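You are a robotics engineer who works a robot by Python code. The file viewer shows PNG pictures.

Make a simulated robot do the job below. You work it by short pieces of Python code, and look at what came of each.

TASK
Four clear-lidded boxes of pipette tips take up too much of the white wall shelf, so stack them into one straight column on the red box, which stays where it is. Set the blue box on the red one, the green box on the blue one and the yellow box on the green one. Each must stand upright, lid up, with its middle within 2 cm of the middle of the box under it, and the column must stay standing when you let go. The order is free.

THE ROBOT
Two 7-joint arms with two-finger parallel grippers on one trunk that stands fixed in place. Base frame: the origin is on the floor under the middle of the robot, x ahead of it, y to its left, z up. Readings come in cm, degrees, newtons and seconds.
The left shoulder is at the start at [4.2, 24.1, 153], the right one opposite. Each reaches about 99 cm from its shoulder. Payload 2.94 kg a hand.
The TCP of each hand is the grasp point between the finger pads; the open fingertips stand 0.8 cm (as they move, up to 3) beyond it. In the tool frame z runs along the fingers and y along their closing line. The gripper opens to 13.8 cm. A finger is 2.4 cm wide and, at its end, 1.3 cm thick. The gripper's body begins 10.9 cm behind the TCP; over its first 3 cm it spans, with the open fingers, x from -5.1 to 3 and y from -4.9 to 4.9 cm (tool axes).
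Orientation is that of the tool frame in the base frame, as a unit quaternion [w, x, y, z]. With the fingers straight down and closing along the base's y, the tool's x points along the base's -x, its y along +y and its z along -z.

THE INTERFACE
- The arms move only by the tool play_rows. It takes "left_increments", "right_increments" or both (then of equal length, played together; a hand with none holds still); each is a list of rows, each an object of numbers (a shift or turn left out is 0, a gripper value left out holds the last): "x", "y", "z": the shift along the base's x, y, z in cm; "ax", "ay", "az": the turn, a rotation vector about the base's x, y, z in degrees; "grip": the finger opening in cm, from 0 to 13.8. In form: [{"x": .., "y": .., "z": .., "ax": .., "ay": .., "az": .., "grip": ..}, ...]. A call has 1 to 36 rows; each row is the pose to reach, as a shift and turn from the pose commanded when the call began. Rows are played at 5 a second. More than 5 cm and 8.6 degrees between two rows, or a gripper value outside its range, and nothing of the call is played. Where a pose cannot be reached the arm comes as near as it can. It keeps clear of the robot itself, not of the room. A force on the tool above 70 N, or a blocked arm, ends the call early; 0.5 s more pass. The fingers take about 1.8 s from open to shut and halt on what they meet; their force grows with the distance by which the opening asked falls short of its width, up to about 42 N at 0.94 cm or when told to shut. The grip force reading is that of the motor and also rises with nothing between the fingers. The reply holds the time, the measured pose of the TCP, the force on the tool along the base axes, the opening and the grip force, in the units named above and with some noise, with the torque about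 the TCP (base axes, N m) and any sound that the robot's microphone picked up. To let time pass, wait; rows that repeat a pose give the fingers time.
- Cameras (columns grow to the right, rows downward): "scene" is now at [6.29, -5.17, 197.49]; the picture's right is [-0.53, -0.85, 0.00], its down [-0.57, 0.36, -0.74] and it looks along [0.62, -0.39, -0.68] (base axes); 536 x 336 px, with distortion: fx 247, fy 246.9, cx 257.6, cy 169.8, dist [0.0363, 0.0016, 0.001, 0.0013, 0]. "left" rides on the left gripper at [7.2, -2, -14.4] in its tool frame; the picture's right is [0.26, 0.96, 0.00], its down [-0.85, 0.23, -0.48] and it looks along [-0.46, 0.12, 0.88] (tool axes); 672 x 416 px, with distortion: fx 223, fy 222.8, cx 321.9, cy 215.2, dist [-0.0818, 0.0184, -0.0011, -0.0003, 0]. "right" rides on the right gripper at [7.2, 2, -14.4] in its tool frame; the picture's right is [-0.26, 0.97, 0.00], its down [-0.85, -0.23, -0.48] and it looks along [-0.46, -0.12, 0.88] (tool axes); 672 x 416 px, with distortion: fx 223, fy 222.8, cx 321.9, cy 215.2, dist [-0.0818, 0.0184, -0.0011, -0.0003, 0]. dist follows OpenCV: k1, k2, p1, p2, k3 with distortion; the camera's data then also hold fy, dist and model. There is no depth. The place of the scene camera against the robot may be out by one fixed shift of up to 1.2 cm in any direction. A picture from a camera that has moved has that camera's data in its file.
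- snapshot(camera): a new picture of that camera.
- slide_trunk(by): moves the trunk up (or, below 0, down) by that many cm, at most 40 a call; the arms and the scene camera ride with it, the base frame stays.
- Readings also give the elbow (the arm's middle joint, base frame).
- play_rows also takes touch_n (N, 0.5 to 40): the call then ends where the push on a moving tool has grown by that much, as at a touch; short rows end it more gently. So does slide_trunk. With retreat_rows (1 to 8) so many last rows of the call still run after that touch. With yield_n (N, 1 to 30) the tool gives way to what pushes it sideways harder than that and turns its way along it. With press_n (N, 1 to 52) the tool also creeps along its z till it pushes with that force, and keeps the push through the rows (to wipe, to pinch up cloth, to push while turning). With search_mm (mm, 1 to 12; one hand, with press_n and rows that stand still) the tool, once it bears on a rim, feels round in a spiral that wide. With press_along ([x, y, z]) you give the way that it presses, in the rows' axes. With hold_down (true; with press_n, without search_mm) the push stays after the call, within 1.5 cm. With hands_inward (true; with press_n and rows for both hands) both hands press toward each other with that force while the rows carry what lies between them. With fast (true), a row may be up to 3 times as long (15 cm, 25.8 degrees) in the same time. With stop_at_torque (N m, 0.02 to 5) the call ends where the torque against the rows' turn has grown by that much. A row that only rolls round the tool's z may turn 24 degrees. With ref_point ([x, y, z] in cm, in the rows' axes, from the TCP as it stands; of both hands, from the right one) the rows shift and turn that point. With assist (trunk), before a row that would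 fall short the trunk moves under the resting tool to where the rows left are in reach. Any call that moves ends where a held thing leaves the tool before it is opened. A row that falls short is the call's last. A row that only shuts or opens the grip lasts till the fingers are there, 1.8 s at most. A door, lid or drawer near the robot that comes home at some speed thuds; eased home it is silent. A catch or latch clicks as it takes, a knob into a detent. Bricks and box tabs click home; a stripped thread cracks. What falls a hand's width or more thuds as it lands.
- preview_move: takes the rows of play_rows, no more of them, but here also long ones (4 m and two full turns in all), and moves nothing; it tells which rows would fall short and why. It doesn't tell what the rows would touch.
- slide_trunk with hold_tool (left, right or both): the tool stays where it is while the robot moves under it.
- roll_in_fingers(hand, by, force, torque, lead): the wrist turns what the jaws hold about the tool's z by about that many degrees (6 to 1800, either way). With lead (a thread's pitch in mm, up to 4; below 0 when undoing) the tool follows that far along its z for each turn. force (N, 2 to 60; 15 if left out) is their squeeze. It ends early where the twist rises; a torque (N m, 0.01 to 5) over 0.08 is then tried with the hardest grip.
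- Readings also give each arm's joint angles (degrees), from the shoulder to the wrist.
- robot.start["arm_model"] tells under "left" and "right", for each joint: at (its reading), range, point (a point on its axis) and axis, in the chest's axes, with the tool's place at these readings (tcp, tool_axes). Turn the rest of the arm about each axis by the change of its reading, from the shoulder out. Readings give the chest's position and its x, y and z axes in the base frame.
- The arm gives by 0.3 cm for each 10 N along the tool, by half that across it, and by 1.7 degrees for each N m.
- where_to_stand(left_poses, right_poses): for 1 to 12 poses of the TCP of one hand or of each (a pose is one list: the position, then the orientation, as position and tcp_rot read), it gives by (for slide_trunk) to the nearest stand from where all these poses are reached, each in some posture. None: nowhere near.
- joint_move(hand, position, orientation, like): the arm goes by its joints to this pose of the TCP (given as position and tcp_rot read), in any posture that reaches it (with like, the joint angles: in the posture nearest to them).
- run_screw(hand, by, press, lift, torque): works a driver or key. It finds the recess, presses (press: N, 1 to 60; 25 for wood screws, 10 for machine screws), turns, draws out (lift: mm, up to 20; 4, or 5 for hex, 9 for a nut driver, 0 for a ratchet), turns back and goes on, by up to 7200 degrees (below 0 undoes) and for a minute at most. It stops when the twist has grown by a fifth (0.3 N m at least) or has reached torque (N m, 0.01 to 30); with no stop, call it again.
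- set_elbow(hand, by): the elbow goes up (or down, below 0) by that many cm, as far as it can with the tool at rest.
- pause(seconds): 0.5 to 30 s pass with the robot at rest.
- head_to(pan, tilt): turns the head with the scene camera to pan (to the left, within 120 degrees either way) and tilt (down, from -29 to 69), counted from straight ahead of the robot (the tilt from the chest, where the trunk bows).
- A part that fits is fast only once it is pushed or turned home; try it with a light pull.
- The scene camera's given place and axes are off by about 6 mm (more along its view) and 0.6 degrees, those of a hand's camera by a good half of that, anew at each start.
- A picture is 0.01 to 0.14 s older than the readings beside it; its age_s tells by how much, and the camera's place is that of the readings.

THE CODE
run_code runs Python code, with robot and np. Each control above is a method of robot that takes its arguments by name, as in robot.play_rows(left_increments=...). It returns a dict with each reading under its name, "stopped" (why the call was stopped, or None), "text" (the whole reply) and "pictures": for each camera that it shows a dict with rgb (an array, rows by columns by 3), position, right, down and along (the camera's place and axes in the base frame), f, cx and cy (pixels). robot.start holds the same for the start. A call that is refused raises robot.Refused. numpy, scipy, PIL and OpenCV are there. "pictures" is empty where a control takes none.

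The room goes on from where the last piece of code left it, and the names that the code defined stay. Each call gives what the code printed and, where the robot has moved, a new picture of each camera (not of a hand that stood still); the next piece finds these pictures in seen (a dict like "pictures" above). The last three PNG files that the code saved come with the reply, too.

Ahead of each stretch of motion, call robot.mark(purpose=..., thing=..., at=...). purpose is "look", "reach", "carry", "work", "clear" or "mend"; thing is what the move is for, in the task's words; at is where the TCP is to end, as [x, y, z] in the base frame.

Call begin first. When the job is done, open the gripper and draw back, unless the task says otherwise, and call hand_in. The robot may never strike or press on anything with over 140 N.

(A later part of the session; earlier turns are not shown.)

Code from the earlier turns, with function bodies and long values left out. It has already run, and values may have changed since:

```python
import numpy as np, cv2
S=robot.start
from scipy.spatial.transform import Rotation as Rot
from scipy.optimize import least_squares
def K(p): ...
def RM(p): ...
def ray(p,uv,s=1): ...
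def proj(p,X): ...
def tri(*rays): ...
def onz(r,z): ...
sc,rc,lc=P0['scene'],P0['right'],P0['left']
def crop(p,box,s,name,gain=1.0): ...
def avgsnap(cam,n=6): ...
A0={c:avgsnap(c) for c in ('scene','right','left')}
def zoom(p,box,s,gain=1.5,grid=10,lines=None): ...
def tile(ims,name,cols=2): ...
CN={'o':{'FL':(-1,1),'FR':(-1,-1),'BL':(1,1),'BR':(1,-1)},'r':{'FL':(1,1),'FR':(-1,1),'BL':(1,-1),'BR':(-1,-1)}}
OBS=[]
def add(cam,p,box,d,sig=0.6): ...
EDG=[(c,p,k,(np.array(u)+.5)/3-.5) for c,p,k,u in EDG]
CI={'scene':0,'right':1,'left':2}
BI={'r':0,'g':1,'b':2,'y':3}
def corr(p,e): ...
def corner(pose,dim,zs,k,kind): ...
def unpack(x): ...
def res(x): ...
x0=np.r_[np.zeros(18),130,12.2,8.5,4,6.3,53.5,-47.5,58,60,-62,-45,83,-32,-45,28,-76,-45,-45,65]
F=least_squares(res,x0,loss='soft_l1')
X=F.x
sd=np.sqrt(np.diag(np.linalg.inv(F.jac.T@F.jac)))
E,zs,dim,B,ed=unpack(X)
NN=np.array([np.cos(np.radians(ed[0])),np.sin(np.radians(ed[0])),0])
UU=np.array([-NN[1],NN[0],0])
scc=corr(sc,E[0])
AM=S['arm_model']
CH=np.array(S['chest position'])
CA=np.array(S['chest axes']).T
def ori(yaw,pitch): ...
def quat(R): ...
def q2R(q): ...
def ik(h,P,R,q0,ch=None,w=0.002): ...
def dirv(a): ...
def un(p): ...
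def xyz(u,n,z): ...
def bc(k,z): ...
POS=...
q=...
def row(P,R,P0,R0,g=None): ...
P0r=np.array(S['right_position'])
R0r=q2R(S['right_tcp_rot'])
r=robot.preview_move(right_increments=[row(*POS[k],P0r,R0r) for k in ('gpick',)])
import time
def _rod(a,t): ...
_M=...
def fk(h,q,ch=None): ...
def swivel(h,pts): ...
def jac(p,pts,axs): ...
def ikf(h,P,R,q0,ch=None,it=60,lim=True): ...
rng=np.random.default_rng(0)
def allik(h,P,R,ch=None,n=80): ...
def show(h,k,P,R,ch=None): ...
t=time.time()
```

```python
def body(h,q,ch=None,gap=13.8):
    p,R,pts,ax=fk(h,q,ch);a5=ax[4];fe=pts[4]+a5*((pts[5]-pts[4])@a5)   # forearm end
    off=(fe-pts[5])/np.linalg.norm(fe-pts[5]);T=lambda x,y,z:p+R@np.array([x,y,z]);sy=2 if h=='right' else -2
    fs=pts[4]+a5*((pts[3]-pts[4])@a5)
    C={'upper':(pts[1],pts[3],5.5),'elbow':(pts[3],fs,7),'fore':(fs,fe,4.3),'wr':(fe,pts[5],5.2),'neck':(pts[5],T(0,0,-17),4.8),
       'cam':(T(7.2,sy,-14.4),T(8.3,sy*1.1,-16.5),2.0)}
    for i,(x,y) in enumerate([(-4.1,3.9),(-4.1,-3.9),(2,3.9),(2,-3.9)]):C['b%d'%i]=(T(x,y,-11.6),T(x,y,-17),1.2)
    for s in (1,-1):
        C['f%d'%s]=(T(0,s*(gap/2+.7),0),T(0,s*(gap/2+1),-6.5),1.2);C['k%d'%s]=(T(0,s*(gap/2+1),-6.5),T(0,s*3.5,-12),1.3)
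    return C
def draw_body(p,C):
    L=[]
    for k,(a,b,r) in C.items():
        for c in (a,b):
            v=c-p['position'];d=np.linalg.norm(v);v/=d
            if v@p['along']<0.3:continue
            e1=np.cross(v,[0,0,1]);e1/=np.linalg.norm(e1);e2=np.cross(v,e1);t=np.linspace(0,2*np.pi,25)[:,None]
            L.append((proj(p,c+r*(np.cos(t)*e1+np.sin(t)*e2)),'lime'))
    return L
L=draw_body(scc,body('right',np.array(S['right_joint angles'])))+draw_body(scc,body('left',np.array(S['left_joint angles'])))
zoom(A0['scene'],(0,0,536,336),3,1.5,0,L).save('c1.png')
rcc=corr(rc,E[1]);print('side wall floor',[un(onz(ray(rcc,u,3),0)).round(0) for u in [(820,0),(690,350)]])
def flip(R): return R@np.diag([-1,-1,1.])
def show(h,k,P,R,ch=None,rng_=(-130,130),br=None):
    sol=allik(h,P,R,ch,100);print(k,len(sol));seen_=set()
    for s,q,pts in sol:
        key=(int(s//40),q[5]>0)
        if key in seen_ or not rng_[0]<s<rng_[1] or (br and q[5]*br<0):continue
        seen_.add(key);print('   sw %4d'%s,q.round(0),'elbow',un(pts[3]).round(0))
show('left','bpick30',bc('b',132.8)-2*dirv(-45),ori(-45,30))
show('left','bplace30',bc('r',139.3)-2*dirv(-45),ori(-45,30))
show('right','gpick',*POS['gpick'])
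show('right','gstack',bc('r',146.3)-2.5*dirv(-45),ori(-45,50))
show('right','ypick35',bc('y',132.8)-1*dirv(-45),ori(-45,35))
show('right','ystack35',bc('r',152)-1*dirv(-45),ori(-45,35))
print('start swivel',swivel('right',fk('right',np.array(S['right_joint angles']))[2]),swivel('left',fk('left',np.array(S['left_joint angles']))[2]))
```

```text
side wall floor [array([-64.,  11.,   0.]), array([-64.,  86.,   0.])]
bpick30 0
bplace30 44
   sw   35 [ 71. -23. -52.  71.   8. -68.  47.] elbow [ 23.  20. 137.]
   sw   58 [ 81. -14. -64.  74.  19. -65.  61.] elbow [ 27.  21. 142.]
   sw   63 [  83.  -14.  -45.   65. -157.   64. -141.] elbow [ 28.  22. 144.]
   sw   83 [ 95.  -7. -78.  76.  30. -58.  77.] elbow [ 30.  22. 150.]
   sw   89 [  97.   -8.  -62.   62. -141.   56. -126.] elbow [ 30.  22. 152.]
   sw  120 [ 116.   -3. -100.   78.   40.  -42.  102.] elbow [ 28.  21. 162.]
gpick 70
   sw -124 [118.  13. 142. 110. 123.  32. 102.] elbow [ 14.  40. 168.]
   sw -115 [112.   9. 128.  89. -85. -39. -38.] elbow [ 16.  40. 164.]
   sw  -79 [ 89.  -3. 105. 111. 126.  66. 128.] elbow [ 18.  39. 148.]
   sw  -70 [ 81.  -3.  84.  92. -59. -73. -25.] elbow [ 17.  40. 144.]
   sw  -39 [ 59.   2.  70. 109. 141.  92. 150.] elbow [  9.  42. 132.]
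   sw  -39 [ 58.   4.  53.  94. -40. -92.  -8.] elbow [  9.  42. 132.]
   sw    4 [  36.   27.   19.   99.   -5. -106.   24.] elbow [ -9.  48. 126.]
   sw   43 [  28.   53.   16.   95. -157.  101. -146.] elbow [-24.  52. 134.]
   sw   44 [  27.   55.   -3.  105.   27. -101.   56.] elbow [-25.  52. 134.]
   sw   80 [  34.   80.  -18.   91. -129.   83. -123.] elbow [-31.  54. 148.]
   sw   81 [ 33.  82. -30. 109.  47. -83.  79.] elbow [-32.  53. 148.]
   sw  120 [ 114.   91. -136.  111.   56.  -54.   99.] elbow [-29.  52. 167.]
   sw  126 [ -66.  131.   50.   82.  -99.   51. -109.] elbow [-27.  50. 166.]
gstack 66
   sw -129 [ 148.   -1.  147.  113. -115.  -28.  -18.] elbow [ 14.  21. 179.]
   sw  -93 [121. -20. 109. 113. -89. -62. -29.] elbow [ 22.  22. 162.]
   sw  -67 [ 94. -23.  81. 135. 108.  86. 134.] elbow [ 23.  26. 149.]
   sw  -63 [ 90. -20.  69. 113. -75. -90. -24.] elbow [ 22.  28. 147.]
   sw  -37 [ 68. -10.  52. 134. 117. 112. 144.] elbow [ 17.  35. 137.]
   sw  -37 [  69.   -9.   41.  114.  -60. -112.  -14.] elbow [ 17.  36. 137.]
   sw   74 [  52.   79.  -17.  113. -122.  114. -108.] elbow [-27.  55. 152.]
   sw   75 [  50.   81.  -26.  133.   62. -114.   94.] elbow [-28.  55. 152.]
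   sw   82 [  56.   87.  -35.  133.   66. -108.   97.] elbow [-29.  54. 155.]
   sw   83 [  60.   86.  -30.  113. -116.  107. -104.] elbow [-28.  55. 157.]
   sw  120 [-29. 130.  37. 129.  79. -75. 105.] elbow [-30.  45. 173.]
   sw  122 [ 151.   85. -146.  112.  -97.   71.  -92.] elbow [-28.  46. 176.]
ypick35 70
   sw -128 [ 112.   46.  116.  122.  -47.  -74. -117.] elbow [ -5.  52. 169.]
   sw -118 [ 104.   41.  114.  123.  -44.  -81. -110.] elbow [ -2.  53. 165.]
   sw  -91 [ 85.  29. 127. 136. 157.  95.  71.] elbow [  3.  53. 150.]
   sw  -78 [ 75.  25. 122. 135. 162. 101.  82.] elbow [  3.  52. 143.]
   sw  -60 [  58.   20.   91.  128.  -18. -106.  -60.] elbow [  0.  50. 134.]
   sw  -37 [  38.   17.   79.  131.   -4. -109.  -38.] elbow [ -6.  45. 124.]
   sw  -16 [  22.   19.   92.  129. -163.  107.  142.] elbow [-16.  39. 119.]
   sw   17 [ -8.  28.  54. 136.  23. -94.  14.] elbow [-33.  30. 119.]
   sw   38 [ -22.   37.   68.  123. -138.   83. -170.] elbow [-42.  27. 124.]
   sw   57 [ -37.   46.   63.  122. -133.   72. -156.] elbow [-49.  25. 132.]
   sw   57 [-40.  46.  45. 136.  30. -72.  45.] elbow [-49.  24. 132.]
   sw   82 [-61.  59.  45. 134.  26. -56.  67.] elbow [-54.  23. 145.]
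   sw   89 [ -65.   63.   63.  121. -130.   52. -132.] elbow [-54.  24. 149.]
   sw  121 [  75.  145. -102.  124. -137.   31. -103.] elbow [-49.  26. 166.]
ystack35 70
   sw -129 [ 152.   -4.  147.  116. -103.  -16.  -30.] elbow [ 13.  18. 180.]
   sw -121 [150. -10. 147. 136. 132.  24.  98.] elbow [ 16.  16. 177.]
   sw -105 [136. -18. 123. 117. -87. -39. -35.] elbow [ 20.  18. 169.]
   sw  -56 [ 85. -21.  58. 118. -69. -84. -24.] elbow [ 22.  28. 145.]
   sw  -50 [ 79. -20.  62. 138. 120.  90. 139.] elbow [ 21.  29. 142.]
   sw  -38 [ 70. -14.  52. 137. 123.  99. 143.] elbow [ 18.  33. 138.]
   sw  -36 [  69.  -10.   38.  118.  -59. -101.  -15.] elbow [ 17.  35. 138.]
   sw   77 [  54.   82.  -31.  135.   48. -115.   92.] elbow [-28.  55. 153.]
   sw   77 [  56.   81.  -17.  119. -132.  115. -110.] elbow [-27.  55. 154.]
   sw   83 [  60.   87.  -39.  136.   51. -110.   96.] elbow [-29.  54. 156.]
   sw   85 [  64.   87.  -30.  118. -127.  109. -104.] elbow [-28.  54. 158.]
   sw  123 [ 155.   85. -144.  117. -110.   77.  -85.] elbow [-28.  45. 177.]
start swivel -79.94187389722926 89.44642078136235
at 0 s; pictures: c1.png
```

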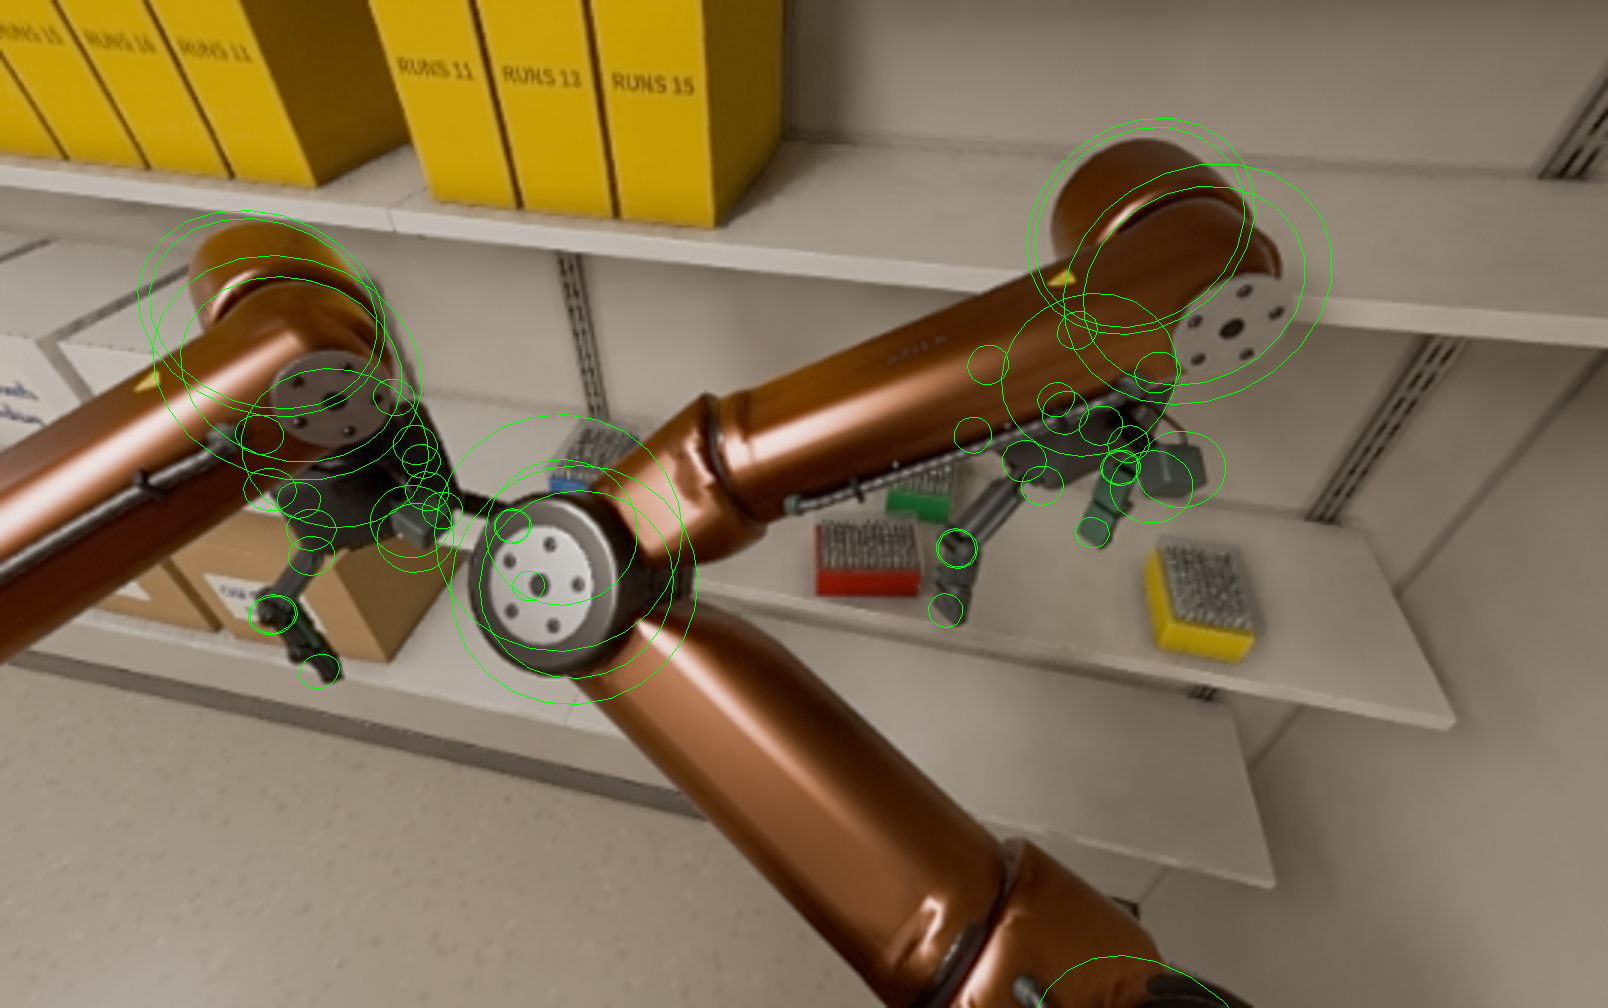

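```python
def sdbox(P,c,h):
    d=np.abs(P-c)-h;return np.linalg.norm(np.maximum(d,0),axis=-1)+np.minimum(d.max(-1),0)
UN=np.array([UU,NN,[0,0,1]])
def env(boxes):
    o={'shelf':lambda P:sdbox(P@UN.T,np.array([70,80,zs-1]),np.array([125,15,1])),
       'upper':lambda P:sdbox(P@UN.T,np.array([70,80,171]),np.array([125,15,1])),
       'binders':lambda P:sdbox(P@UN.T,np.array([100,81,188]),np.array([80,14,16])),
       'carton':lambda P:sdbox(P@UN.T,np.array([110,80,145]),np.array([45,15,15])),
       'wall':lambda P:94.5-P@NN,'side':lambda P:P@UU+62}
    for k,(x,y,yaw,z0,z1) in boxes.items():
        Rb=Rot.from_euler('z',yaw,degrees=True).as_matrix()
        o[k]=(lambda P,Rb=Rb,c=np.array([x,y,(z0+z1)/2]),h=np.array([dim[0]/2,dim[1]/2,(z1-z0)/2]):sdbox((P-c)@Rb,0,h))
    return o
def clear(h,q,o,gap=12,ch=None,skipf=()):
    C=body(h,q,ch,gap);out={}
    for k,(a,b,r) in C.items():
        P=a+np.linspace(0,1,12)[:,None]*(b-a)
        for n_,f in o.items():
            if k[0] in 'fk' and k!='fore' and n_ in skipf:continue
            d=f(P).min()-r
            if n_ not in out or d<out[n_][0]:out[n_]=(round(float(d),1),k)
    return out
def iksw(h,P,R,q0,sw,ch=None):
    lo,hi=np.array(AM[h]['range']).T
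    def f(q):
        p,r,pts,_=fk(h,q,ch);return np.r_[p-P,30*Rot.from_matrix(r@R.T).as_rotvec(),0.02*((swivel(h,pts)-sw+180)%360-180)]
    s=least_squares(f,np.clip(q0,lo+.1,hi-.1),bounds=(lo,hi));return s.x,np.linalg.norm(s.fun[:6]),swivel(h,fk(h,s.x,ch)[2])
H=dim[3]
bx=lambda k,n0,n1:(*B[BI[k]],zs+n0*H,zs+n1*H)
def rep(name,P,R,q0,o,sws=(-115,-90,-65,-40),skipf=()):
    print(name)
    for sw in sws:
        q,e,s=iksw('right',P,R,np.array(q0,float),sw);c=clear('right',q,o,skipf=skipf)
        print('  sw',round(s),q.round(0),'e',round(e,1),{k:v for k,v in c.items() if v[0]<8})
o1=env({'r':bx('r',0,1),'g':bx('g',0,1),'b':bx('b',0,1),'y':bx('y',0,1)})
rep('gpick',bc('g',133.3)-2.5*dirv(-45),flip(ori(-45,50)),[89,-3,105,111,126,66,-52],o1,skipf='g')
rep('gplace',bc('b',141)-2.5*dirv(-45),flip(ori(-45,50)),[89,-5,90,50,90,60,30],o1)
o2=env({'r':bx('r',0,1),'b':bx('b',0,2),'y':bx('y',0,1)})
rep('bpick',bc('b',132.7)-1.5*dirv(-45),flip(ori(-45,27)),[100,-18,109,60,65,39,34],o2,skipf='b')
rep('bplace',bc('r',140.6)-1.5*dirv(-121.5),flip(ori(-121.5,27)),[97,-15,94,84,43,83,68],o2)
o3=env({'r':bx('r',0,3),'y':bx('y',0,1)})
for p_ in (15,22,30):
    rep('ypick%d'%p_,bc('y',132.7)-2*dirv(-45),ori(-45,p_),[85,29,127,136,157,95,71],o3,skipf='y')
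    rep('yplace%d'%p_,bc('r',153.2)-2*dirv(-121.5),ori(-121.5,p_),[105,-13,101,71,12,85,-102],o3)
print('carton corner',[un(onz(ray(scc,u,3),z)).round(0) for u,z in [((415,398),zs),((370,280),150),((370,280),155)]])
```

```text
gpick
  sw -115 [113.   8. 135. 111. 122.  40. -71.] e 0.0 {'shelf': (2.2, 'f1'), 'wall': (7.8, 'f-1'), 'r': (2.0, 'b1'), 'g': (6.4, 'b3')}
  sw -90 [ 97.  -2. 114. 111. 124.  59. -57.] e 0.0 {'shelf': (2.2, 'f1'), 'wall': (7.8, 'f-1'), 'r': (2.0, 'b1'), 'g': (6.4, 'b3')}
  sw -65 [ 78.  -4.  91. 110. 131.  77. -44.] e 0.0 {'shelf': (2.2, 'f1'), 'wall': (7.8, 'f-1'), 'r': (2.0, 'b1'), 'g': (6.4, 'b3')}
  sw -40 [ 59.   2.  70. 109. 141.  92. -30.] e 0.0 {'shelf': (2.2, 'f1'), 'wall': (7.8, 'f-1'), 'r': (2.0, 'b1'), 'g': (6.4, 'b3')}
gplace
  sw -115 [112.  -5. 124.  49.  54.  56.  31.] e 0.0 {'upper': (2.2, 'wr'), 'binders': (4.7, 'wr'), 'b': (4.2, 'f-1')}
  sw -90 [105.  -9. 105.  51.  74.  63.  26.] e 0.0 {'upper': (2.6, 'wr'), 'binders': (5.2, 'wr'), 'b': (4.2, 'f-1')}
  sw -65 [ 97. -10.  83.  52.  92.  71.  24.] e 0.0 {'upper': (2.7, 'wr'), 'binders': (5.3, 'wr'), 'b': (4.2, 'f-1')}
  sw -40 [ 89.  -7.  62.  51. 108.  80.  26.] e 0.0 {'upper': (2.6, 'wr'), 'binders': (5.1, 'wr'), 'b': (4.2, 'f-1')}
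bpick
  sw -115 [106. -17. 126.  59.  32.  29.  57.] e 0.0 {'shelf': (1.6, 'f1'), 'b': (3.8, 'b2')}
  sw -91 [ 97. -23. 105.  64.  61.  34.  41.] e 0.0 {'shelf': (1.6, 'f1'), 'b': (3.8, 'b2')}
  sw -89 [ 95. -23. 102.  64.  63.  35.  40.] e 0.2 {'shelf': (1.6, 'f1'), 'b': (3.7, 'b2')}
  sw -40 [ 70. -19.  51.  65. 101.  57.  35.] e 0.0 {'shelf': (1.6, 'f1'), 'b': (3.8, 'b2')}
bplace
  sw -115 [113.  -7. 125.  74.  12.  78.  90.] e 0.0 {'upper': (6.7, 'wr'), 'r': (3.9, 'f-1')}
  sw -90 [100. -15. 100.  79.  32.  83.  76.] e 0.0 {'upper': (6.9, 'wr'), 'r': (3.9, 'f-1')}
  sw -65 [ 83. -16.  73.  82.  49.  92.  63.] e 0.0 {'upper': (7.5, 'wr'), 'r': (3.9, 'f-1')}
  sw -40 [ 69. -10.  47.  83.  64. 106.  54.] e 0.0 {'r': (3.9, 'f-1')}
ypick15
  sw -153 [123.  69. 147. 137. 161.  90.  10.] e 0.2 {'shelf': (1.7, 'f1'), 'upper': (3.0, 'elbow'), 'y': (6.0, 'b1')}
  sw -151 [122.  67. 147. 137. 161.  91.  12.] e 0.3 {'shelf': (1.8, 'f1'), 'upper': (2.7, 'elbow'), 'y': (6.0, 'b0')}
  sw -148 [119.  66. 147. 137. 161.  92.  15.] e 0.5 {'shelf': (1.9, 'f-1'), 'upper': (2.2, 'elbow'), 'y': (6.1, 'b1')}
  sw -135 [109.  57. 147. 137. 164.  97.  26.] e 1.1 {'shelf': (2.2, 'f-1'), 'upper': (1.4, 'elbow'), 'y': (6.2, 'b1')}
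yplace15
  sw -115 [117.  -5. 123.  66.  -3.  88. -93.] e 0.0 {'upper': (-1.4, 'wr'), 'binders': (1.0, 'wr'), 'r': (3.7, 'f-1')}
  sw -90 [ 105.  -12.   97.   71.   17.   88. -107.] e 0.0 {'upper': (-0.8, 'wr'), 'binders': (1.9, 'wr'), 'r': (3.7, 'f-1')}
  sw -65 [  90.  -14.   70.   74.   35.   93. -121.] e 0.0 {'upper': (0.4, 'wr'), 'binders': (3.2, 'wr'), 'r': (3.7, 'f-1')}
  sw -40 [  77.   -8.   45.   76.   51.  103. -132.] e 0.0 {'upper': (1.6, 'wr'), 'binders': (4.4, 'wr'), 'r': (3.7, 'f-1')}
ypick22
  sw -127 [107.  50. 144. 137. 164.  92.  35.] e 0.1 {'shelf': (1.6, 'f1'), 'upper': (2.3, 'elbow'), 'y': (5.8, 'b0')}
  sw -125 [105.  49. 144. 137. 164.  92.  37.] e 0.2 {'shelf': (1.7, 'f-1'), 'upper': (2.6, 'elbow'), 'y': (5.8, 'b0')}
  sw -124 [104.  48. 143. 137. 164.  93.  38.] e 0.3 {'shelf': (1.7, 'f-1'), 'upper': (3.0, 'elbow'), 'y': (5.8, 'b1')}
  sw -122 [103.  47. 143. 137. 164.  94.  39.] e 0.4 {'shelf': (1.7, 'f-1'), 'upper': (3.3, 'elbow'), 'y': (5.8, 'b1')}
yplace22
  sw -115 [120.  -4. 122.  67.   3.  87. -95.] e 0.0 {'upper': (-4.1, 'wr'), 'binders': (-1.5, 'wr'), 'r': (3.7, 'f-1')}
  sw -90 [ 108.  -11.   97.   72.   22.   88. -110.] e 0.0 {'upper': (-3.1, 'wr'), 'binders': (-0.2, 'wr'), 'r': (3.7, 'f-1')}
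  sw -65 [  93.  -12.   71.   75.   40.   95. -123.] e 0.0 {'upper': (-1.6, 'wr'), 'binders': (1.2, 'wr'), 'r': (3.7, 'f-1')}
  sw -40 [  79.   -7.   46.   77.   55.  106. -133.] e 0.0 {'upper': (-0.5, 'wr'), 'binders': (2.4, 'wr'), 'r': (3.7, 'f-1')}
ypick30
  sw -115 [101.  41. 136. 138. 158.  89.  49.] e 0.0 {'shelf': (1.6, 'f1'), 'upper': (4.8, 'elbow'), 'y': (5.8, 'b0')}
  sw -95 [ 86.  31. 132. 137. 164.  97.  66.] e 0.0 {'shelf': (1.6, 'f1'), 'r': (3.8, 'elbow'), 'y': (5.8, 'b0')}
  sw -94 [ 85.  30. 132. 137. 164.  98.  67.] e 0.1 {'shelf': (1.7, 'f-1'), 'r': (3.8, 'elbow'), 'y': (5.9, 'b1')}
  sw -93 [ 85.  30. 131. 137. 164.  98.  68.] e 0.2 {'shelf': (1.7, 'f-1'), 'r': (3.9, 'elbow'), 'y': (5.9, 'b0')}
yplace30
  sw -115 [122.  -3. 122.  69.   9.  86. -98.] e 0.0 {'upper': (-5.4, 'wr'), 'binders': (-3.4, 'wr'), 'r': (3.7, 'f-1')}
  sw -90 [ 110.  -10.   97.   74.   28.   89. -113.] e 0.0 {'upper': (-4.3, 'wr'), 'binders': (-1.8, 'wr'), 'r': (3.7, 'f-1')}
  sw -65 [  95.  -11.   71.   77.   45.   97. -125.] e 0.0 {'upper': (-3.4, 'wr'), 'binders': (-0.6, 'wr'), 'r': (3.7, 'f-1')}
  sw -40 [  82.   -5.   47.   78.   60.  109. -135.] e 0.0 {'upper': (-2.7, 'wr'), 'binders': (0.1, 'wr'), 'r': (3.7, 'f-1')}
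carton corner [array([ 80.,  92., 130.]), array([ 79.,  92., 150.]), array([ 71.,  83., 155.])]
at 0 s; pictures: none, as the robot has not moved
```

```python
from scipy.interpolate import PchipInterpolator,CubicSpline
from scipy.spatial.transform import Slerp
from scipy.ndimage import gaussian_filter1d
def onn(r,n):
    o,d=r;return o+d*(n-o@NN)/(d@NN)
print('upper shelf face z',[onn(ray(scc,u,6),65.1)[2].round(1) for u in [(1608+1300,615),(1608+1300,672),(1500,495),(1500,540)]])
def mkpath(W,vmax=2.6,wmax=6.0,n=None,blend=0.25):
    "W: list of (P,R,grip); smooth corners, ease in and out"
    Ps=np.array([w[0] for w in W],float);Rs=Rot.from_matrix([w[1] for w in W]);G=np.array([w[2] for w in W],float)
    seg=np.maximum(np.linalg.norm(np.diff(Ps,axis=0),axis=1)/vmax,np.degrees((Rs[1:]*Rs[:-1].inv()).magnitude())/wmax)+1e-6
    s=np.r_[0,np.cumsum(seg)];M=400;ss=np.linspace(0,s[-1],M)
    Q=Slerp(s,Rs)(ss).as_quat()
    for i in range(1,M):
        if Q[i]@Q[i-1]<0:Q[i]*=-1
    D=np.c_[np.array([np.interp(ss,s,Ps[:,i]) for i in range(3)]).T,Q,np.interp(ss,s,G)]
    if len(W)>2:
        sg=blend*seg.min()/s[-1]*M;ex=np.r_[2*D[0]-D[:0:-1],D,2*D[-1]-D[-2::-1]]
        D=gaussian_filter1d(ex,sg,axis=0)[M-1:2*M-1]
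    ramp=3.0;N=n or int(np.ceil(s[-1]+ramp));t=np.linspace(0,N,N*20+1)
    v=np.clip(np.minimum(t,N-t)/min(ramp,N/2),0,1);v=v*v*(3-2*v);c=np.cumsum(v);c=(c-c[0])/(c[-1]-c[0])
    out=[]
    for k in range(1,N+1):
        d=np.array([np.interp(c[k*20]*s[-1],ss,D[:,i]) for i in range(8)])
        out.append((d[:3],Rot.from_quat(d[3:7]).as_matrix(),float(np.clip(d[7],0,13.8))))
    return out
def sim(path,q,o,h='right',skipf=(),verbose=False,sw=None):
    worst={};qs=[]
    for i,(P,R,g) in enumerate(path):
        if sw is None:q,e=ikf(h,P,R,q)
        else:q,e,_=iksw(h,P,R,q,np.interp(i,[0,len(path)-1],sw))
        qs.append(q)
        c=clear(h,q,o,g,skipf=skipf)
        for k,v in c.items():
            if k not in worst or v[0]<worst[k][0]:worst[k]=(*v,i)
        if verbose or e>0.3:print('   ',i,un(P).round(0),q.round(0),'e',round(e,1),'sw',round(swivel(h,fk(h,q)[2])))
    print(' rows',len(path),'end q',q.round(0),'sw',round(swivel(h,fk(h,q)[2])),{k:v for k,v in worst.items() if v[0]<7})
    return q
GP=47;Rg=flip(ori(-45.2,GP));zg=Rg[:,2]
Pg=bc('g',133.9)-2.5*dirv(-45.2)
W_in=[(P0r,R0r,13.8),(xyz(-0.6,67,145),Rg,12.5),(Pg-8*zg,Rg,12)]
p1=mkpath(W_in);q=sim(p1,np.array(S['right_joint angles']),o1)
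q=sim(mkpath([(Pg-8*zg,Rg,12),(Pg,Rg,12)]),q,o1,skipf='g')
Pgb=bc('b',133.9+H)-2.5*dirv(-45.2)
W2=[(Pg,Rg,8),(Pg+[0,0,2.5],Rg,8),(xyz(20,83,137.5),Rg,8),(xyz(31,77.5,142),Rg,8),(Pgb+[0,0,1.7],Rg,8)]
q=sim(mkpath(W2),q,env({'r':bx('r',0,1),'b':bx('b',0,1)}))
Rb=flip(ori(-45.2,25));Pb=bc('b',133.1)-1.5*dirv(-45.2)
q=sim(mkpath([(Pgb,Rg,11),(Pb,Rb,11)]),q,o2,skipf='b')
Rb2=flip(ori(-121.5,25));Pb2=bc('r',133.1+H)-1.5*dirv(-121.5)
W3=[(Pb,Rb,8),(Pb+[0,0,4],Rb,8),(xyz(22,73,141.5),flip(ori(-100,25)),8),(Pb2+[0,0,1.8],Rb2,8)]
q=sim(mkpath(W3),q,env({'r':bx('r',0,1)}))
allw=W_in[1:]+[(Pg,Rg,12)]+W2[1:]+[(Pb,Rb,11)]+W3[1:]+[(Pb2,Rb2,8),(Pb2-10*Rb2[:,2],Rb2,11)]
print(robot.preview_move(right_increments=[row(P,R,P0r,R0r) for P,R,g in allw])['text'])
for p_ in (12,20):
    rep('ypick%d'%p_,bc('y',132.9)-2*dirv(-45),ori(-45,p_),[24,1,83,138,23,-78,-35],o3,(-50,-25,0,25,50),skipf='y')
    rep('yplace%d'%p_,bc('r',153.6)-2*dirv(-121.5),ori(-121.5,p_),[76,-9,64,60,-136,-100,73],o3,(-80,-50,-20))
P0l=np.array(S['left_position']);R0l=q2R(S['left_tcp_rot'])
Pl=np.array([42,30,146.]);Rl=ori(35,90)
pl=mkpath([(P0l,R0l,13.8),(Pl,Rl,13.8)]);sim(pl,np.array(S['left_joint angles']),o1,'left')
print(robot.preview_move(left_increments=[row(Pl,Rl,P0l,R0l)])['text'],'left wall',onz(ray(lc,(1725,660),3),0),onz(ray(lc,(1728,92),3),0))
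```

```text
upper shelf face z [np.float64(171.8), np.float64(169.8), np.float64(171.9), np.float64(170.0)]
 rows 32 end q [ 81.  -9.  87. 123. 127.  82. -47.] sw -64 {'upper': (5.8, 'cam', 22), 'r': (3.9, 'f-1', 28), 'g': (3.6, 'f1', 31)}
 rows 7 end q [ 76.  -5.  91. 112. 134.  75. -44.] sw -64 {'shelf': (2.8, 'f1', 6), 'upper': (6.6, 'wr', 0), 'r': (2.1, 'b1', 6), 'g': (6.8, 'b2', 6)}
 rows 22 end q [ 95. -12.  78.  55.  94.  72.  24.] sw -59 {'shelf': (3.1, 'f-1', 0), 'upper': (2.9, 'wr', 21), 'binders': (5.6, 'wr', 21), 'r': (2.3, 'b1', 0), 'b': (4.5, 'f-1', 16)}
 rows 7 end q [ 76. -23.  64.  66.  90.  49.  35.] sw -54 {'shelf': (2.0, 'f1', 6), 'upper': (4.9, 'wr', 0), 'b': (3.5, 'b2', 3)}
 rows 20 end q [ 76. -14.  59.  82.  55.  98.  59.] sw -53 {'shelf': (2.3, 'f-1', 0), 'r': (3.8, 'f1', 17)}
right hand would fall short: row 7 (row 7: the arm would meet the other arm; short by 12.2 cm and 0.0 degrees; another posture of the arm reaches the last pose; with assist the robot looks for a place from which the rows are in reach)
ypick12
  sw -50 [ 45.   7.  99. 139.  18. -93. -54.] e 0.0 {'shelf': (1.8, 'f1'), 'y': (6.0, 'b0')}
  sw -25 [ 23.   2.  82. 140.  22. -81. -32.] e 0.0 {'shelf': (1.8, 'f1'), 'y': (6.0, 'b0')}
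  sw 0 [  0.   5.  63. 140.  20. -67. -10.] e 0.0 {'shelf': (1.8, 'f1'), 'y': (6.0, 'b0')}
  sw 25 [-20.  14.  48. 138.  13. -54.  16.] e 0.0 {'shelf': (1.8, 'f1'), 'y': (6.0, 'b0')}
  sw 50 [-38.  28.  36. 135.  -2. -45.  47.] e 0.0 {'shelf': (1.8, 'f1'), 'y': (6.0, 'b0')}
yplace12
  sw -74 [  98.  -13.  105.   63. -164.  -90.   88.] e 0.0 {'upper': (5.9, 'wr'), 'r': (4.0, 'f-1')}
  sw -50 [  84.  -11.   75.   59. -143.  -98.   76.] e 0.0 {'upper': (5.9, 'wr'), 'r': (4.0, 'f-1')}
  sw -20 [  71.   -0.   39.   55. -116. -112.   66.] e 0.0 {'upper': (5.9, 'wr'), 'r': (4.0, 'f-1')}
ypick20
  sw -50 [ 46.  11.  93. 138.   7. -99. -51.] e 0.0 {'shelf': (1.8, 'f1'), 'y': (5.9, 'b0')}
  sw -25 [ 24.   7.  78. 139.  15. -91. -28.] e 0.0 {'shelf': (1.8, 'f1'), 'y': (5.9, 'b0')}
  sw 0 [  2.  10.  63. 140.  18. -80.  -6.] e 0.0 {'shelf': (1.8, 'f1'), 'y': (5.9, 'b0')}
  sw 25 [-19.  19.  50. 139.  17. -68.  17.] e 0.0 {'shelf': (1.8, 'f1'), 'y': (5.9, 'b0')}
  sw 50 [-37.  32.  40. 137.  10. -57.  42.] e 0.0 {'shelf': (1.8, 'f1'), 'y': (5.9, 'b0')}
yplace20
  sw -80 [ 103.  -12.  111.   63. -162.  -90.   88.] e 0.0 {'upper': (2.4, 'wr'), 'binders': (4.6, 'wr'), 'r': (4.0, 'f-1')}
  sw -50 [  86.   -9.   74.   58. -136. -101.   74.] e 0.0 {'upper': (2.4, 'wr'), 'binders': (4.6, 'wr'), 'r': (4.0, 'f-1')}
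  sw -21 [  74.    1.   39.   55. -109. -115.   65.] e 0.0 {'upper': (2.4, 'wr'), 'binders': (4.6, 'wr'), 'r': (4.0, 'f-1')}
 rows 16 end q [  85.   86.  -50.  128.  119. -102.  101.] sw 90 {}
every row is in reach left wall [ 73.67 250.06   0.  ] [-37.36 138.62   0.  ]
at 0 s; pictures: scene
```

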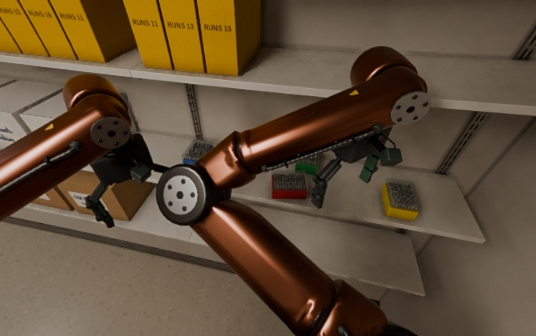

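```python
nl=len(allw)
print(robot.preview_move(right_increments=[row(P,R,P0r,R0r) for P,R,g in allw],left_increments=[row(Pl,Rl,P0l,R0l)]*nl)['text'])
CMD={'right':(P0r,R0r,13.8),'left':(P0l,R0l,13.8)}
def status(r,h='right'):
    global LAST,CHn
    LAST=r;q=np.array(r[h+'_joint angles']);CHn=np.array(r.get('chest position',CH))
    P=np.array(r[h+'_position']);R=q2R(r[h+'_tcp_rot'])
    print('stopped:',r['stopped'],'| t',r['time_s'],'P',P,'un',un(P),'err',P-CMD[h][0],np.degrees(Rot.from_matrix(R@CMD[h][1].T).as_rotvec()))
    print(' q',q,'sw',round(swivel(h,fk(h,q,CHn)[2])),'elbow',un(r[h+'_elbow']),'F',r[h+'_ft_force'],'T',r[h+'_ft_torque'],'gap',r[h+'_finger_gap'],r[h+'_grip_force'],'chest',CHn)
    extra=[l for l in r['text'].split('\n') if not l.startswith(('left_','right_','time_s','chest','trunk travel','head pan'))]
    print(' ',extra)
def play(path,left=None,**kw):
    P0_,R0_,_=CMD['right'];a=dict(right_increments=[row(P,R,P0_,R0_,g) for P,R,g in path])
    if left: a['left_increments']=[row(P,R,CMD['left'][0],CMD['left'][1],g) for P,R,g in left]
    r=robot.play_rows(**a,**kw);CMD['right']=path[-1]
    if left:CMD['left']=left[-1]
    status(r)
    if r['stopped']:CMD['right']=(np.array(r['right_position']),q2R(r['right_tcp_rot']),path[-1][2])
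    return r
p1=mkpath([(P0r,R0r,13.8),(xyz(-0.6,67,145.5),Rg,12.5),(Pg-9*zg,Rg,12)])
pl=mkpath([(P0l,R0l,13.8),(Pl,Rl,13.8)],n=22);pl=pl+[pl[-1]]*(len(p1)-len(pl))
pv=robot.preview_move(right_increments=[row(P,R,P0r,R0r,g) for P,R,g in p1],left_increments=[row(P,R,P0l,R0l,g) for P,R,g in pl])['text'];print(len(p1),pv)
if pv.startswith('every'):
    robot.mark(purpose='reach',thing='green box',at=list(map(float,Pg)))
    r=play(p1,pl)
    print(clear('right',np.array(r['right_joint angles']),o1,12,CHn))
```

```text
every row is in reach
32 every row is in reach
stopped: None | t 6.9 P [ 55.86 -56.48 140.5 ] un [ -0.3   79.44 140.5 ] err [ 0.06 -0.01  0.02] [0.31 0.19 0.03]
 q [106.1  -8.1 112.  124.3 120.6  61.5 -60.4] sw -92 elbow [ 20.78  33.28 157.49] F [-1.2, -0.2, -0.2] T [0.03, 0.0, 0.04] gap 12.07 0.1 chest [  0.02  -0.08 150.23]
  ["left joints allow a turn about the tool's z of: [280.0, -70.0]", "right joints allow a turn about the tool's z of: [260.0, -160.0]"]
{'shelf': (9.4, 'f-1'), 'upper': (5.9, 'wr'), 'binders': (19.4, 'wr'), 'carton': (44.4, 'elbow'), 'wall': (13.9, 'f-1'), 'side': (42.4, 'upper'), 'r': (4.8, 'f-1'), 'g': (4.4, 'f-1'), 'b': (32.1, 'f-1'), 'y': (19.9, 'f1')}
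at 7 s; pictures: scene, right, left
```

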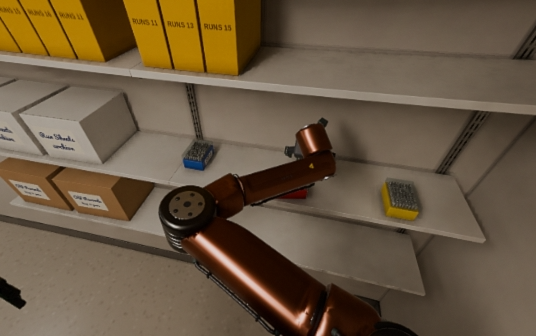

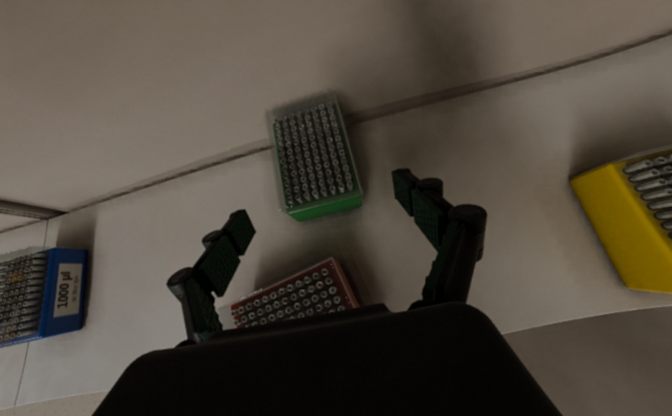

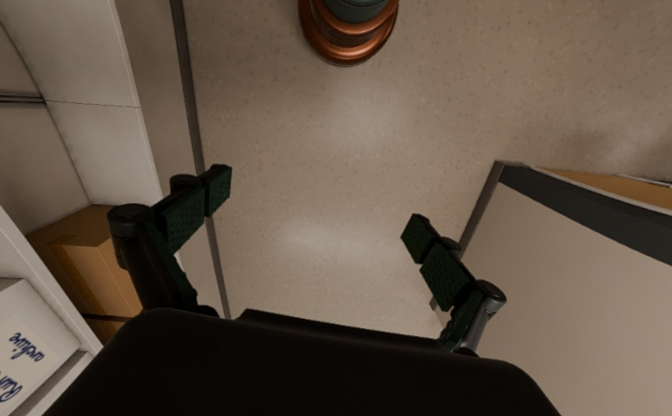

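```python
A1={c:avgsnap(c,4) for c in ('scene','right')}
def boxlines(p,pose,z0,col='cyan'):
    L=[];c=lambda k:corner(np.array(pose),dim,z0,k,'o')
    for l in '012':L.append((proj(p,np.concatenate([np.linspace(c(a+l),c(b+l),6) for a,b in [('FL','FR'),('FR','BR'),('BR','BL'),('BL','FL')]])),col))
    for k in ('FL','FR','BR','BL'):L.append((proj(p,[c(k+'0'),c(k+'2')]),col))
    return L
def ov(p,cam): 
    q=corr(p,E[CI[cam]]);return sum([boxlines(q,B[i],zs) for i in range(4)],[])
zoom(A1['right'],(0,0,672,416),3,1.7,0,ov(A1['right'],'right')).save('c1.png')
tile([zoom(A1['right'],(250,85,390,230),6,1.8),zoom(A1['right'],(225,235,365,380),6,1.8),zoom(A1['right'],(0,225,140,370),6,1.8),zoom(A1['right'],(532,150,672,295),6,1.8)],'c2.png')
zoom(A1['scene'],(165,125,235,185),12).save('c3.png')
```

```text
scene pos spread [0. 0. 0.]
right pos spread [0. 0. 0.]
at 7 s; pictures: c2.png, c3.png
```

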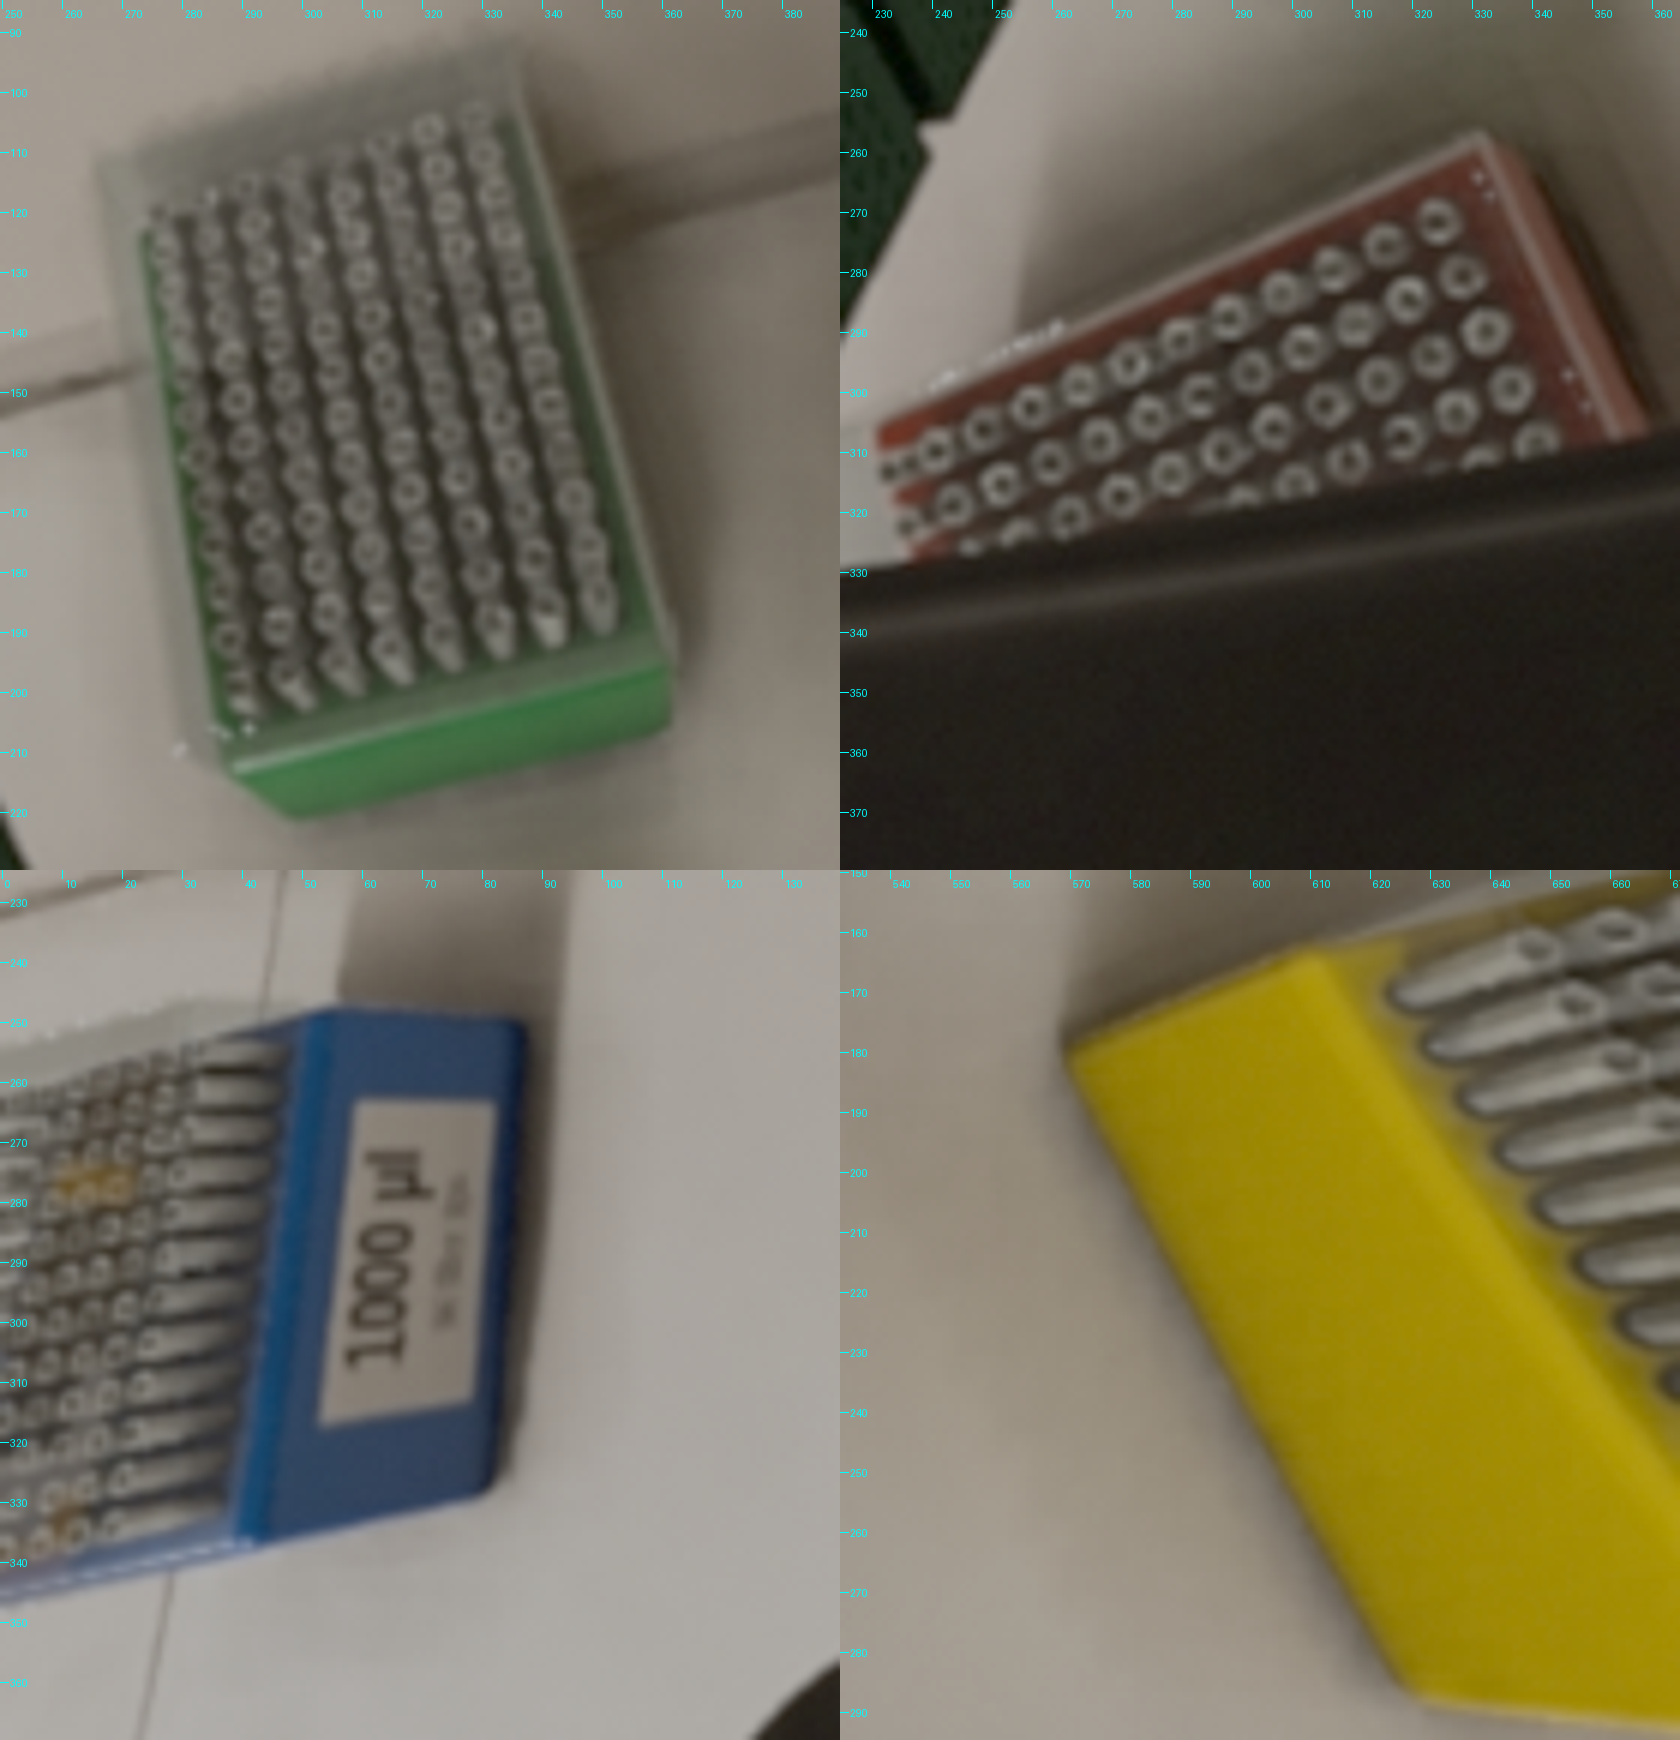

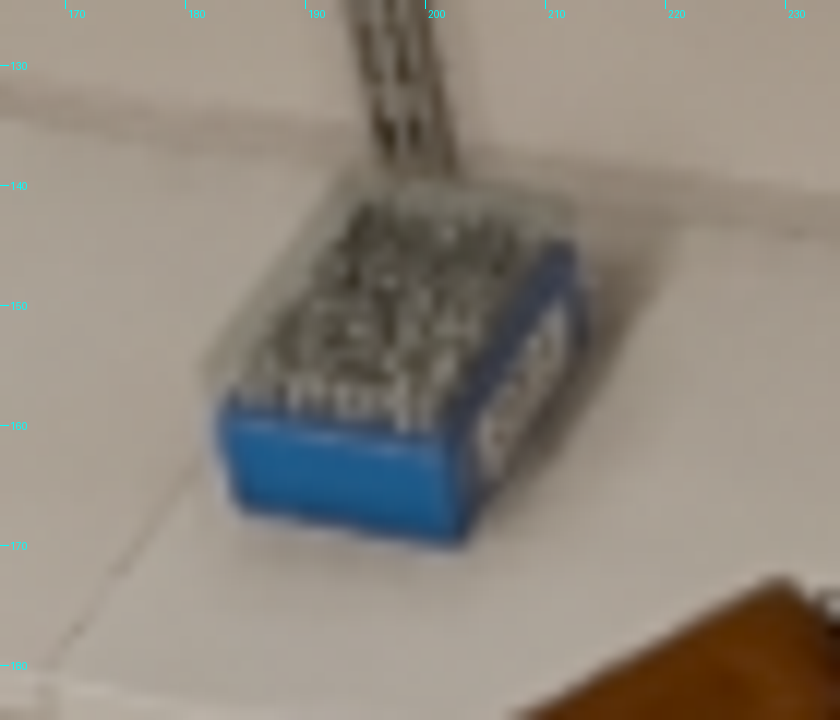

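```python
p=A1['right']
add('right',p,'g',dict(FL0=(298.5,222),FR0=(362,206),FL1=(287.8,213),FR1=(362.2,195),BL2=(265,110.5),BR2=(335,89.5),FL2=(278.5,210.5),FR2=(362.8,188.5),BL1=(272.3,122.5)),1.0)
add('right',p,'r',dict(BR2=(332,256),BL1=(230.3,305.5)),1.2)
add('right',p,'b',dict(BR0=(87.5,249.5),FR0=(81.7,328),BR1=(53.5,247),FR1=(41,337),BR2=(32,246)),1.5)
add('right',p,'y',dict(BL0=(568,179.5),FL0=(626.5,288),BL1=(610.5,162)),1.5)
add('scene',A1['scene'],'b',dict(FL0=(184,167),FR0=(203.2,170.2),FR1=(202.2,161.8),FL1=(182.5,159.3),BR0=(214,152.5)))
def refit():
    global X,E,zs,dim,B,ed,H,scc
    F=least_squares(res,X,loss='soft_l1');X=F.x;sd=np.sqrt(np.diag(np.linalg.inv(F.jac.T@F.jac)))
    for a,b in zip(unpack(X),unpack(sd)):print(np.round(a,2),'+-',np.round(b,2))
    E,zs,dim,B,ed=unpack(X);H=dim[3];scc=corr(sc,E[0])
    print([(OBS[i//2][0],OBS[i//2][2],OBS[i//2][3],round(v,1)) for i,v in enumerate(F.fun[:2*len(OBS)]) if abs(v)>1.6])
    for k,i in BI.items():print(k,un([*B[i,:2],0])[:2])
refit()
zoom(A1['right'],(0,60,672,380),3,1.7,0,ov(A1['right'],'right')).save('c4.png')
pc=corr(A1['right'],E[1]);print('back edge',[un(onz(ray(pc,u),zs)).round(1) for u in [(260,150),(370,119),(600,56),(100,203)]])
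print('upper',[onn(ray(scc,u,6),ed[1])[2].round(1) for u in [(1608+1300,615),(1608+1300,672),(1500,495),(1500,540)]])
```

```text
[[ 0.03  0.77  0.29 -0.01  0.35  0.67]
 [-0.14  0.02 -0.1   0.21 -0.01 -0.31]
 [ 0.13  0.    0.14 -0.08  0.15  0.17]] +- [[0.29 0.3  0.21 0.5  0.5  0.39]
 [0.18 0.13 0.24 0.11 0.13 0.36]
 [0.23 0.24 0.22 0.22 0.23 0.32]]
129.98 +- 0.38
[11.86  8.08  4.19  6.36] +- [0.08 0.05 0.06 0.09]
[[ 53.7  -46.74  58.3 ]
 [ 61.92 -62.29 -44.84]
 [ 86.9  -25.76 -45.12]
 [ 29.15 -74.17 -44.94]] +- [[0.16 0.09 0.45]
 [0.19 0.12 0.49]
 [0.33 0.17 0.73]
 [0.16 0.19 0.41]]
[-45.02  65.05] +- [0.34 0.21]
[('right', 'y', 'BL0', np.float64(2.3)), ('right', 'r', 'BR1', np.float64(-2.4)), ('right', 'r', 'BR2', np.float64(-1.7))]
r [ 5.05 71.01]
g [-0.11 87.84]
b [43.38 79.59]
y [-31.7   73.12]
back edge [array([  7.7,  93.5, 130. ]), array([ -8.1,  93.4, 130. ]), array([-38.1,  93.7, 130. ]), array([ 37.3,  93. , 130. ])]
upper [np.float64(171.8), np.float64(169.8), np.float64(171.8), np.float64(169.9)]
at 7 s; pictures: none, as the robot has not moved
```

```python
Rg=flip(ori(-45,GP));zg=Rg[:,2];Pg=bc('g',134.0)-2.5*dirv(-45)
r=play(mkpath([CMD['right'],(Pg,Rg,10.6)],vmax=1.7))
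if not r['stopped'] and np.linalg.norm(r['right_ft_force'])<4:
    A2=avgsnap('right',2)
    r=play([(Pg,Rg,7.0)]*3)
```

```text
stopped: None | t 9.1 P [ 60.28 -60.46 134.12] un [  0.03  85.38 134.12] err [0.12 0.07 0.12] [ 0.24  0.18 -0.35]
 q [ 97.6  -3.3 115.5 112.9 127.8  56.4 -58.9] sw -90 elbow [ 19.18  37.53 153.31] F [0.7, -0.5, -0.1] T [-0.02, -0.01, 0.01] gap 10.63 0.1 chest [  0.22   0.   150.86]
  ["right joints allow a turn about the tool's z of: [260.0, -160.0]"]
right pos spread [0. 0. 0.]
stopped: None | t 10.4 P [ 60.2  -60.56 134.07] un [ -0.1   85.39 134.07] err [ 0.04 -0.03  0.07] [ 0.21  0.23 -0.21]
 q [ 97.5  -3.3 115.5 112.9 127.8  56.4 -59. ] sw -90 elbow [ 19.18  37.53 153.31] F [0.1, 0.3, -0.3] T [0.0, 0.02, 0.0] gap 8.4 42.1 chest [  0.22   0.   150.86]
  ["right joints allow a turn about the tool's z of: [260.0, -160.0]"]
at 10 s; pictures: scene, right
```

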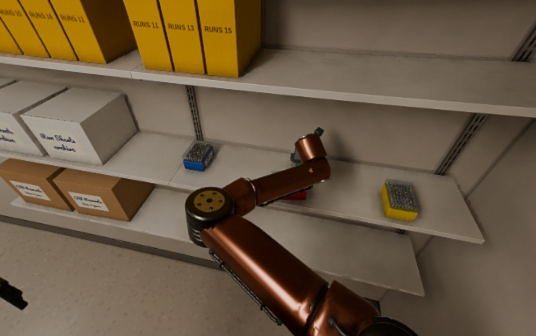

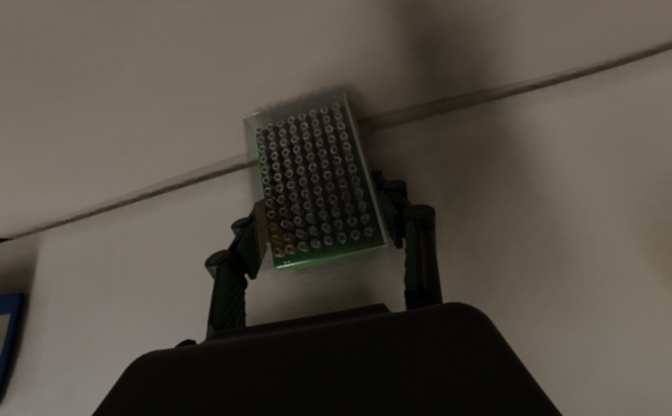

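```python
A3=avgsnap('right',4)
tile([zoom(A2,(200,75,440,290),4,2.0,20,ov(A2,'right')),zoom(A3,(200,75,440,290),4,2.0,20,ov(A3,'right'))],'c1.png')
zoom(A3,(225,80,405,280),7,2.0,10).save('c2.png')
```

```text
right pos spread [0. 0. 0.]
at 10 s; pictures: c1.png, c2.png
```

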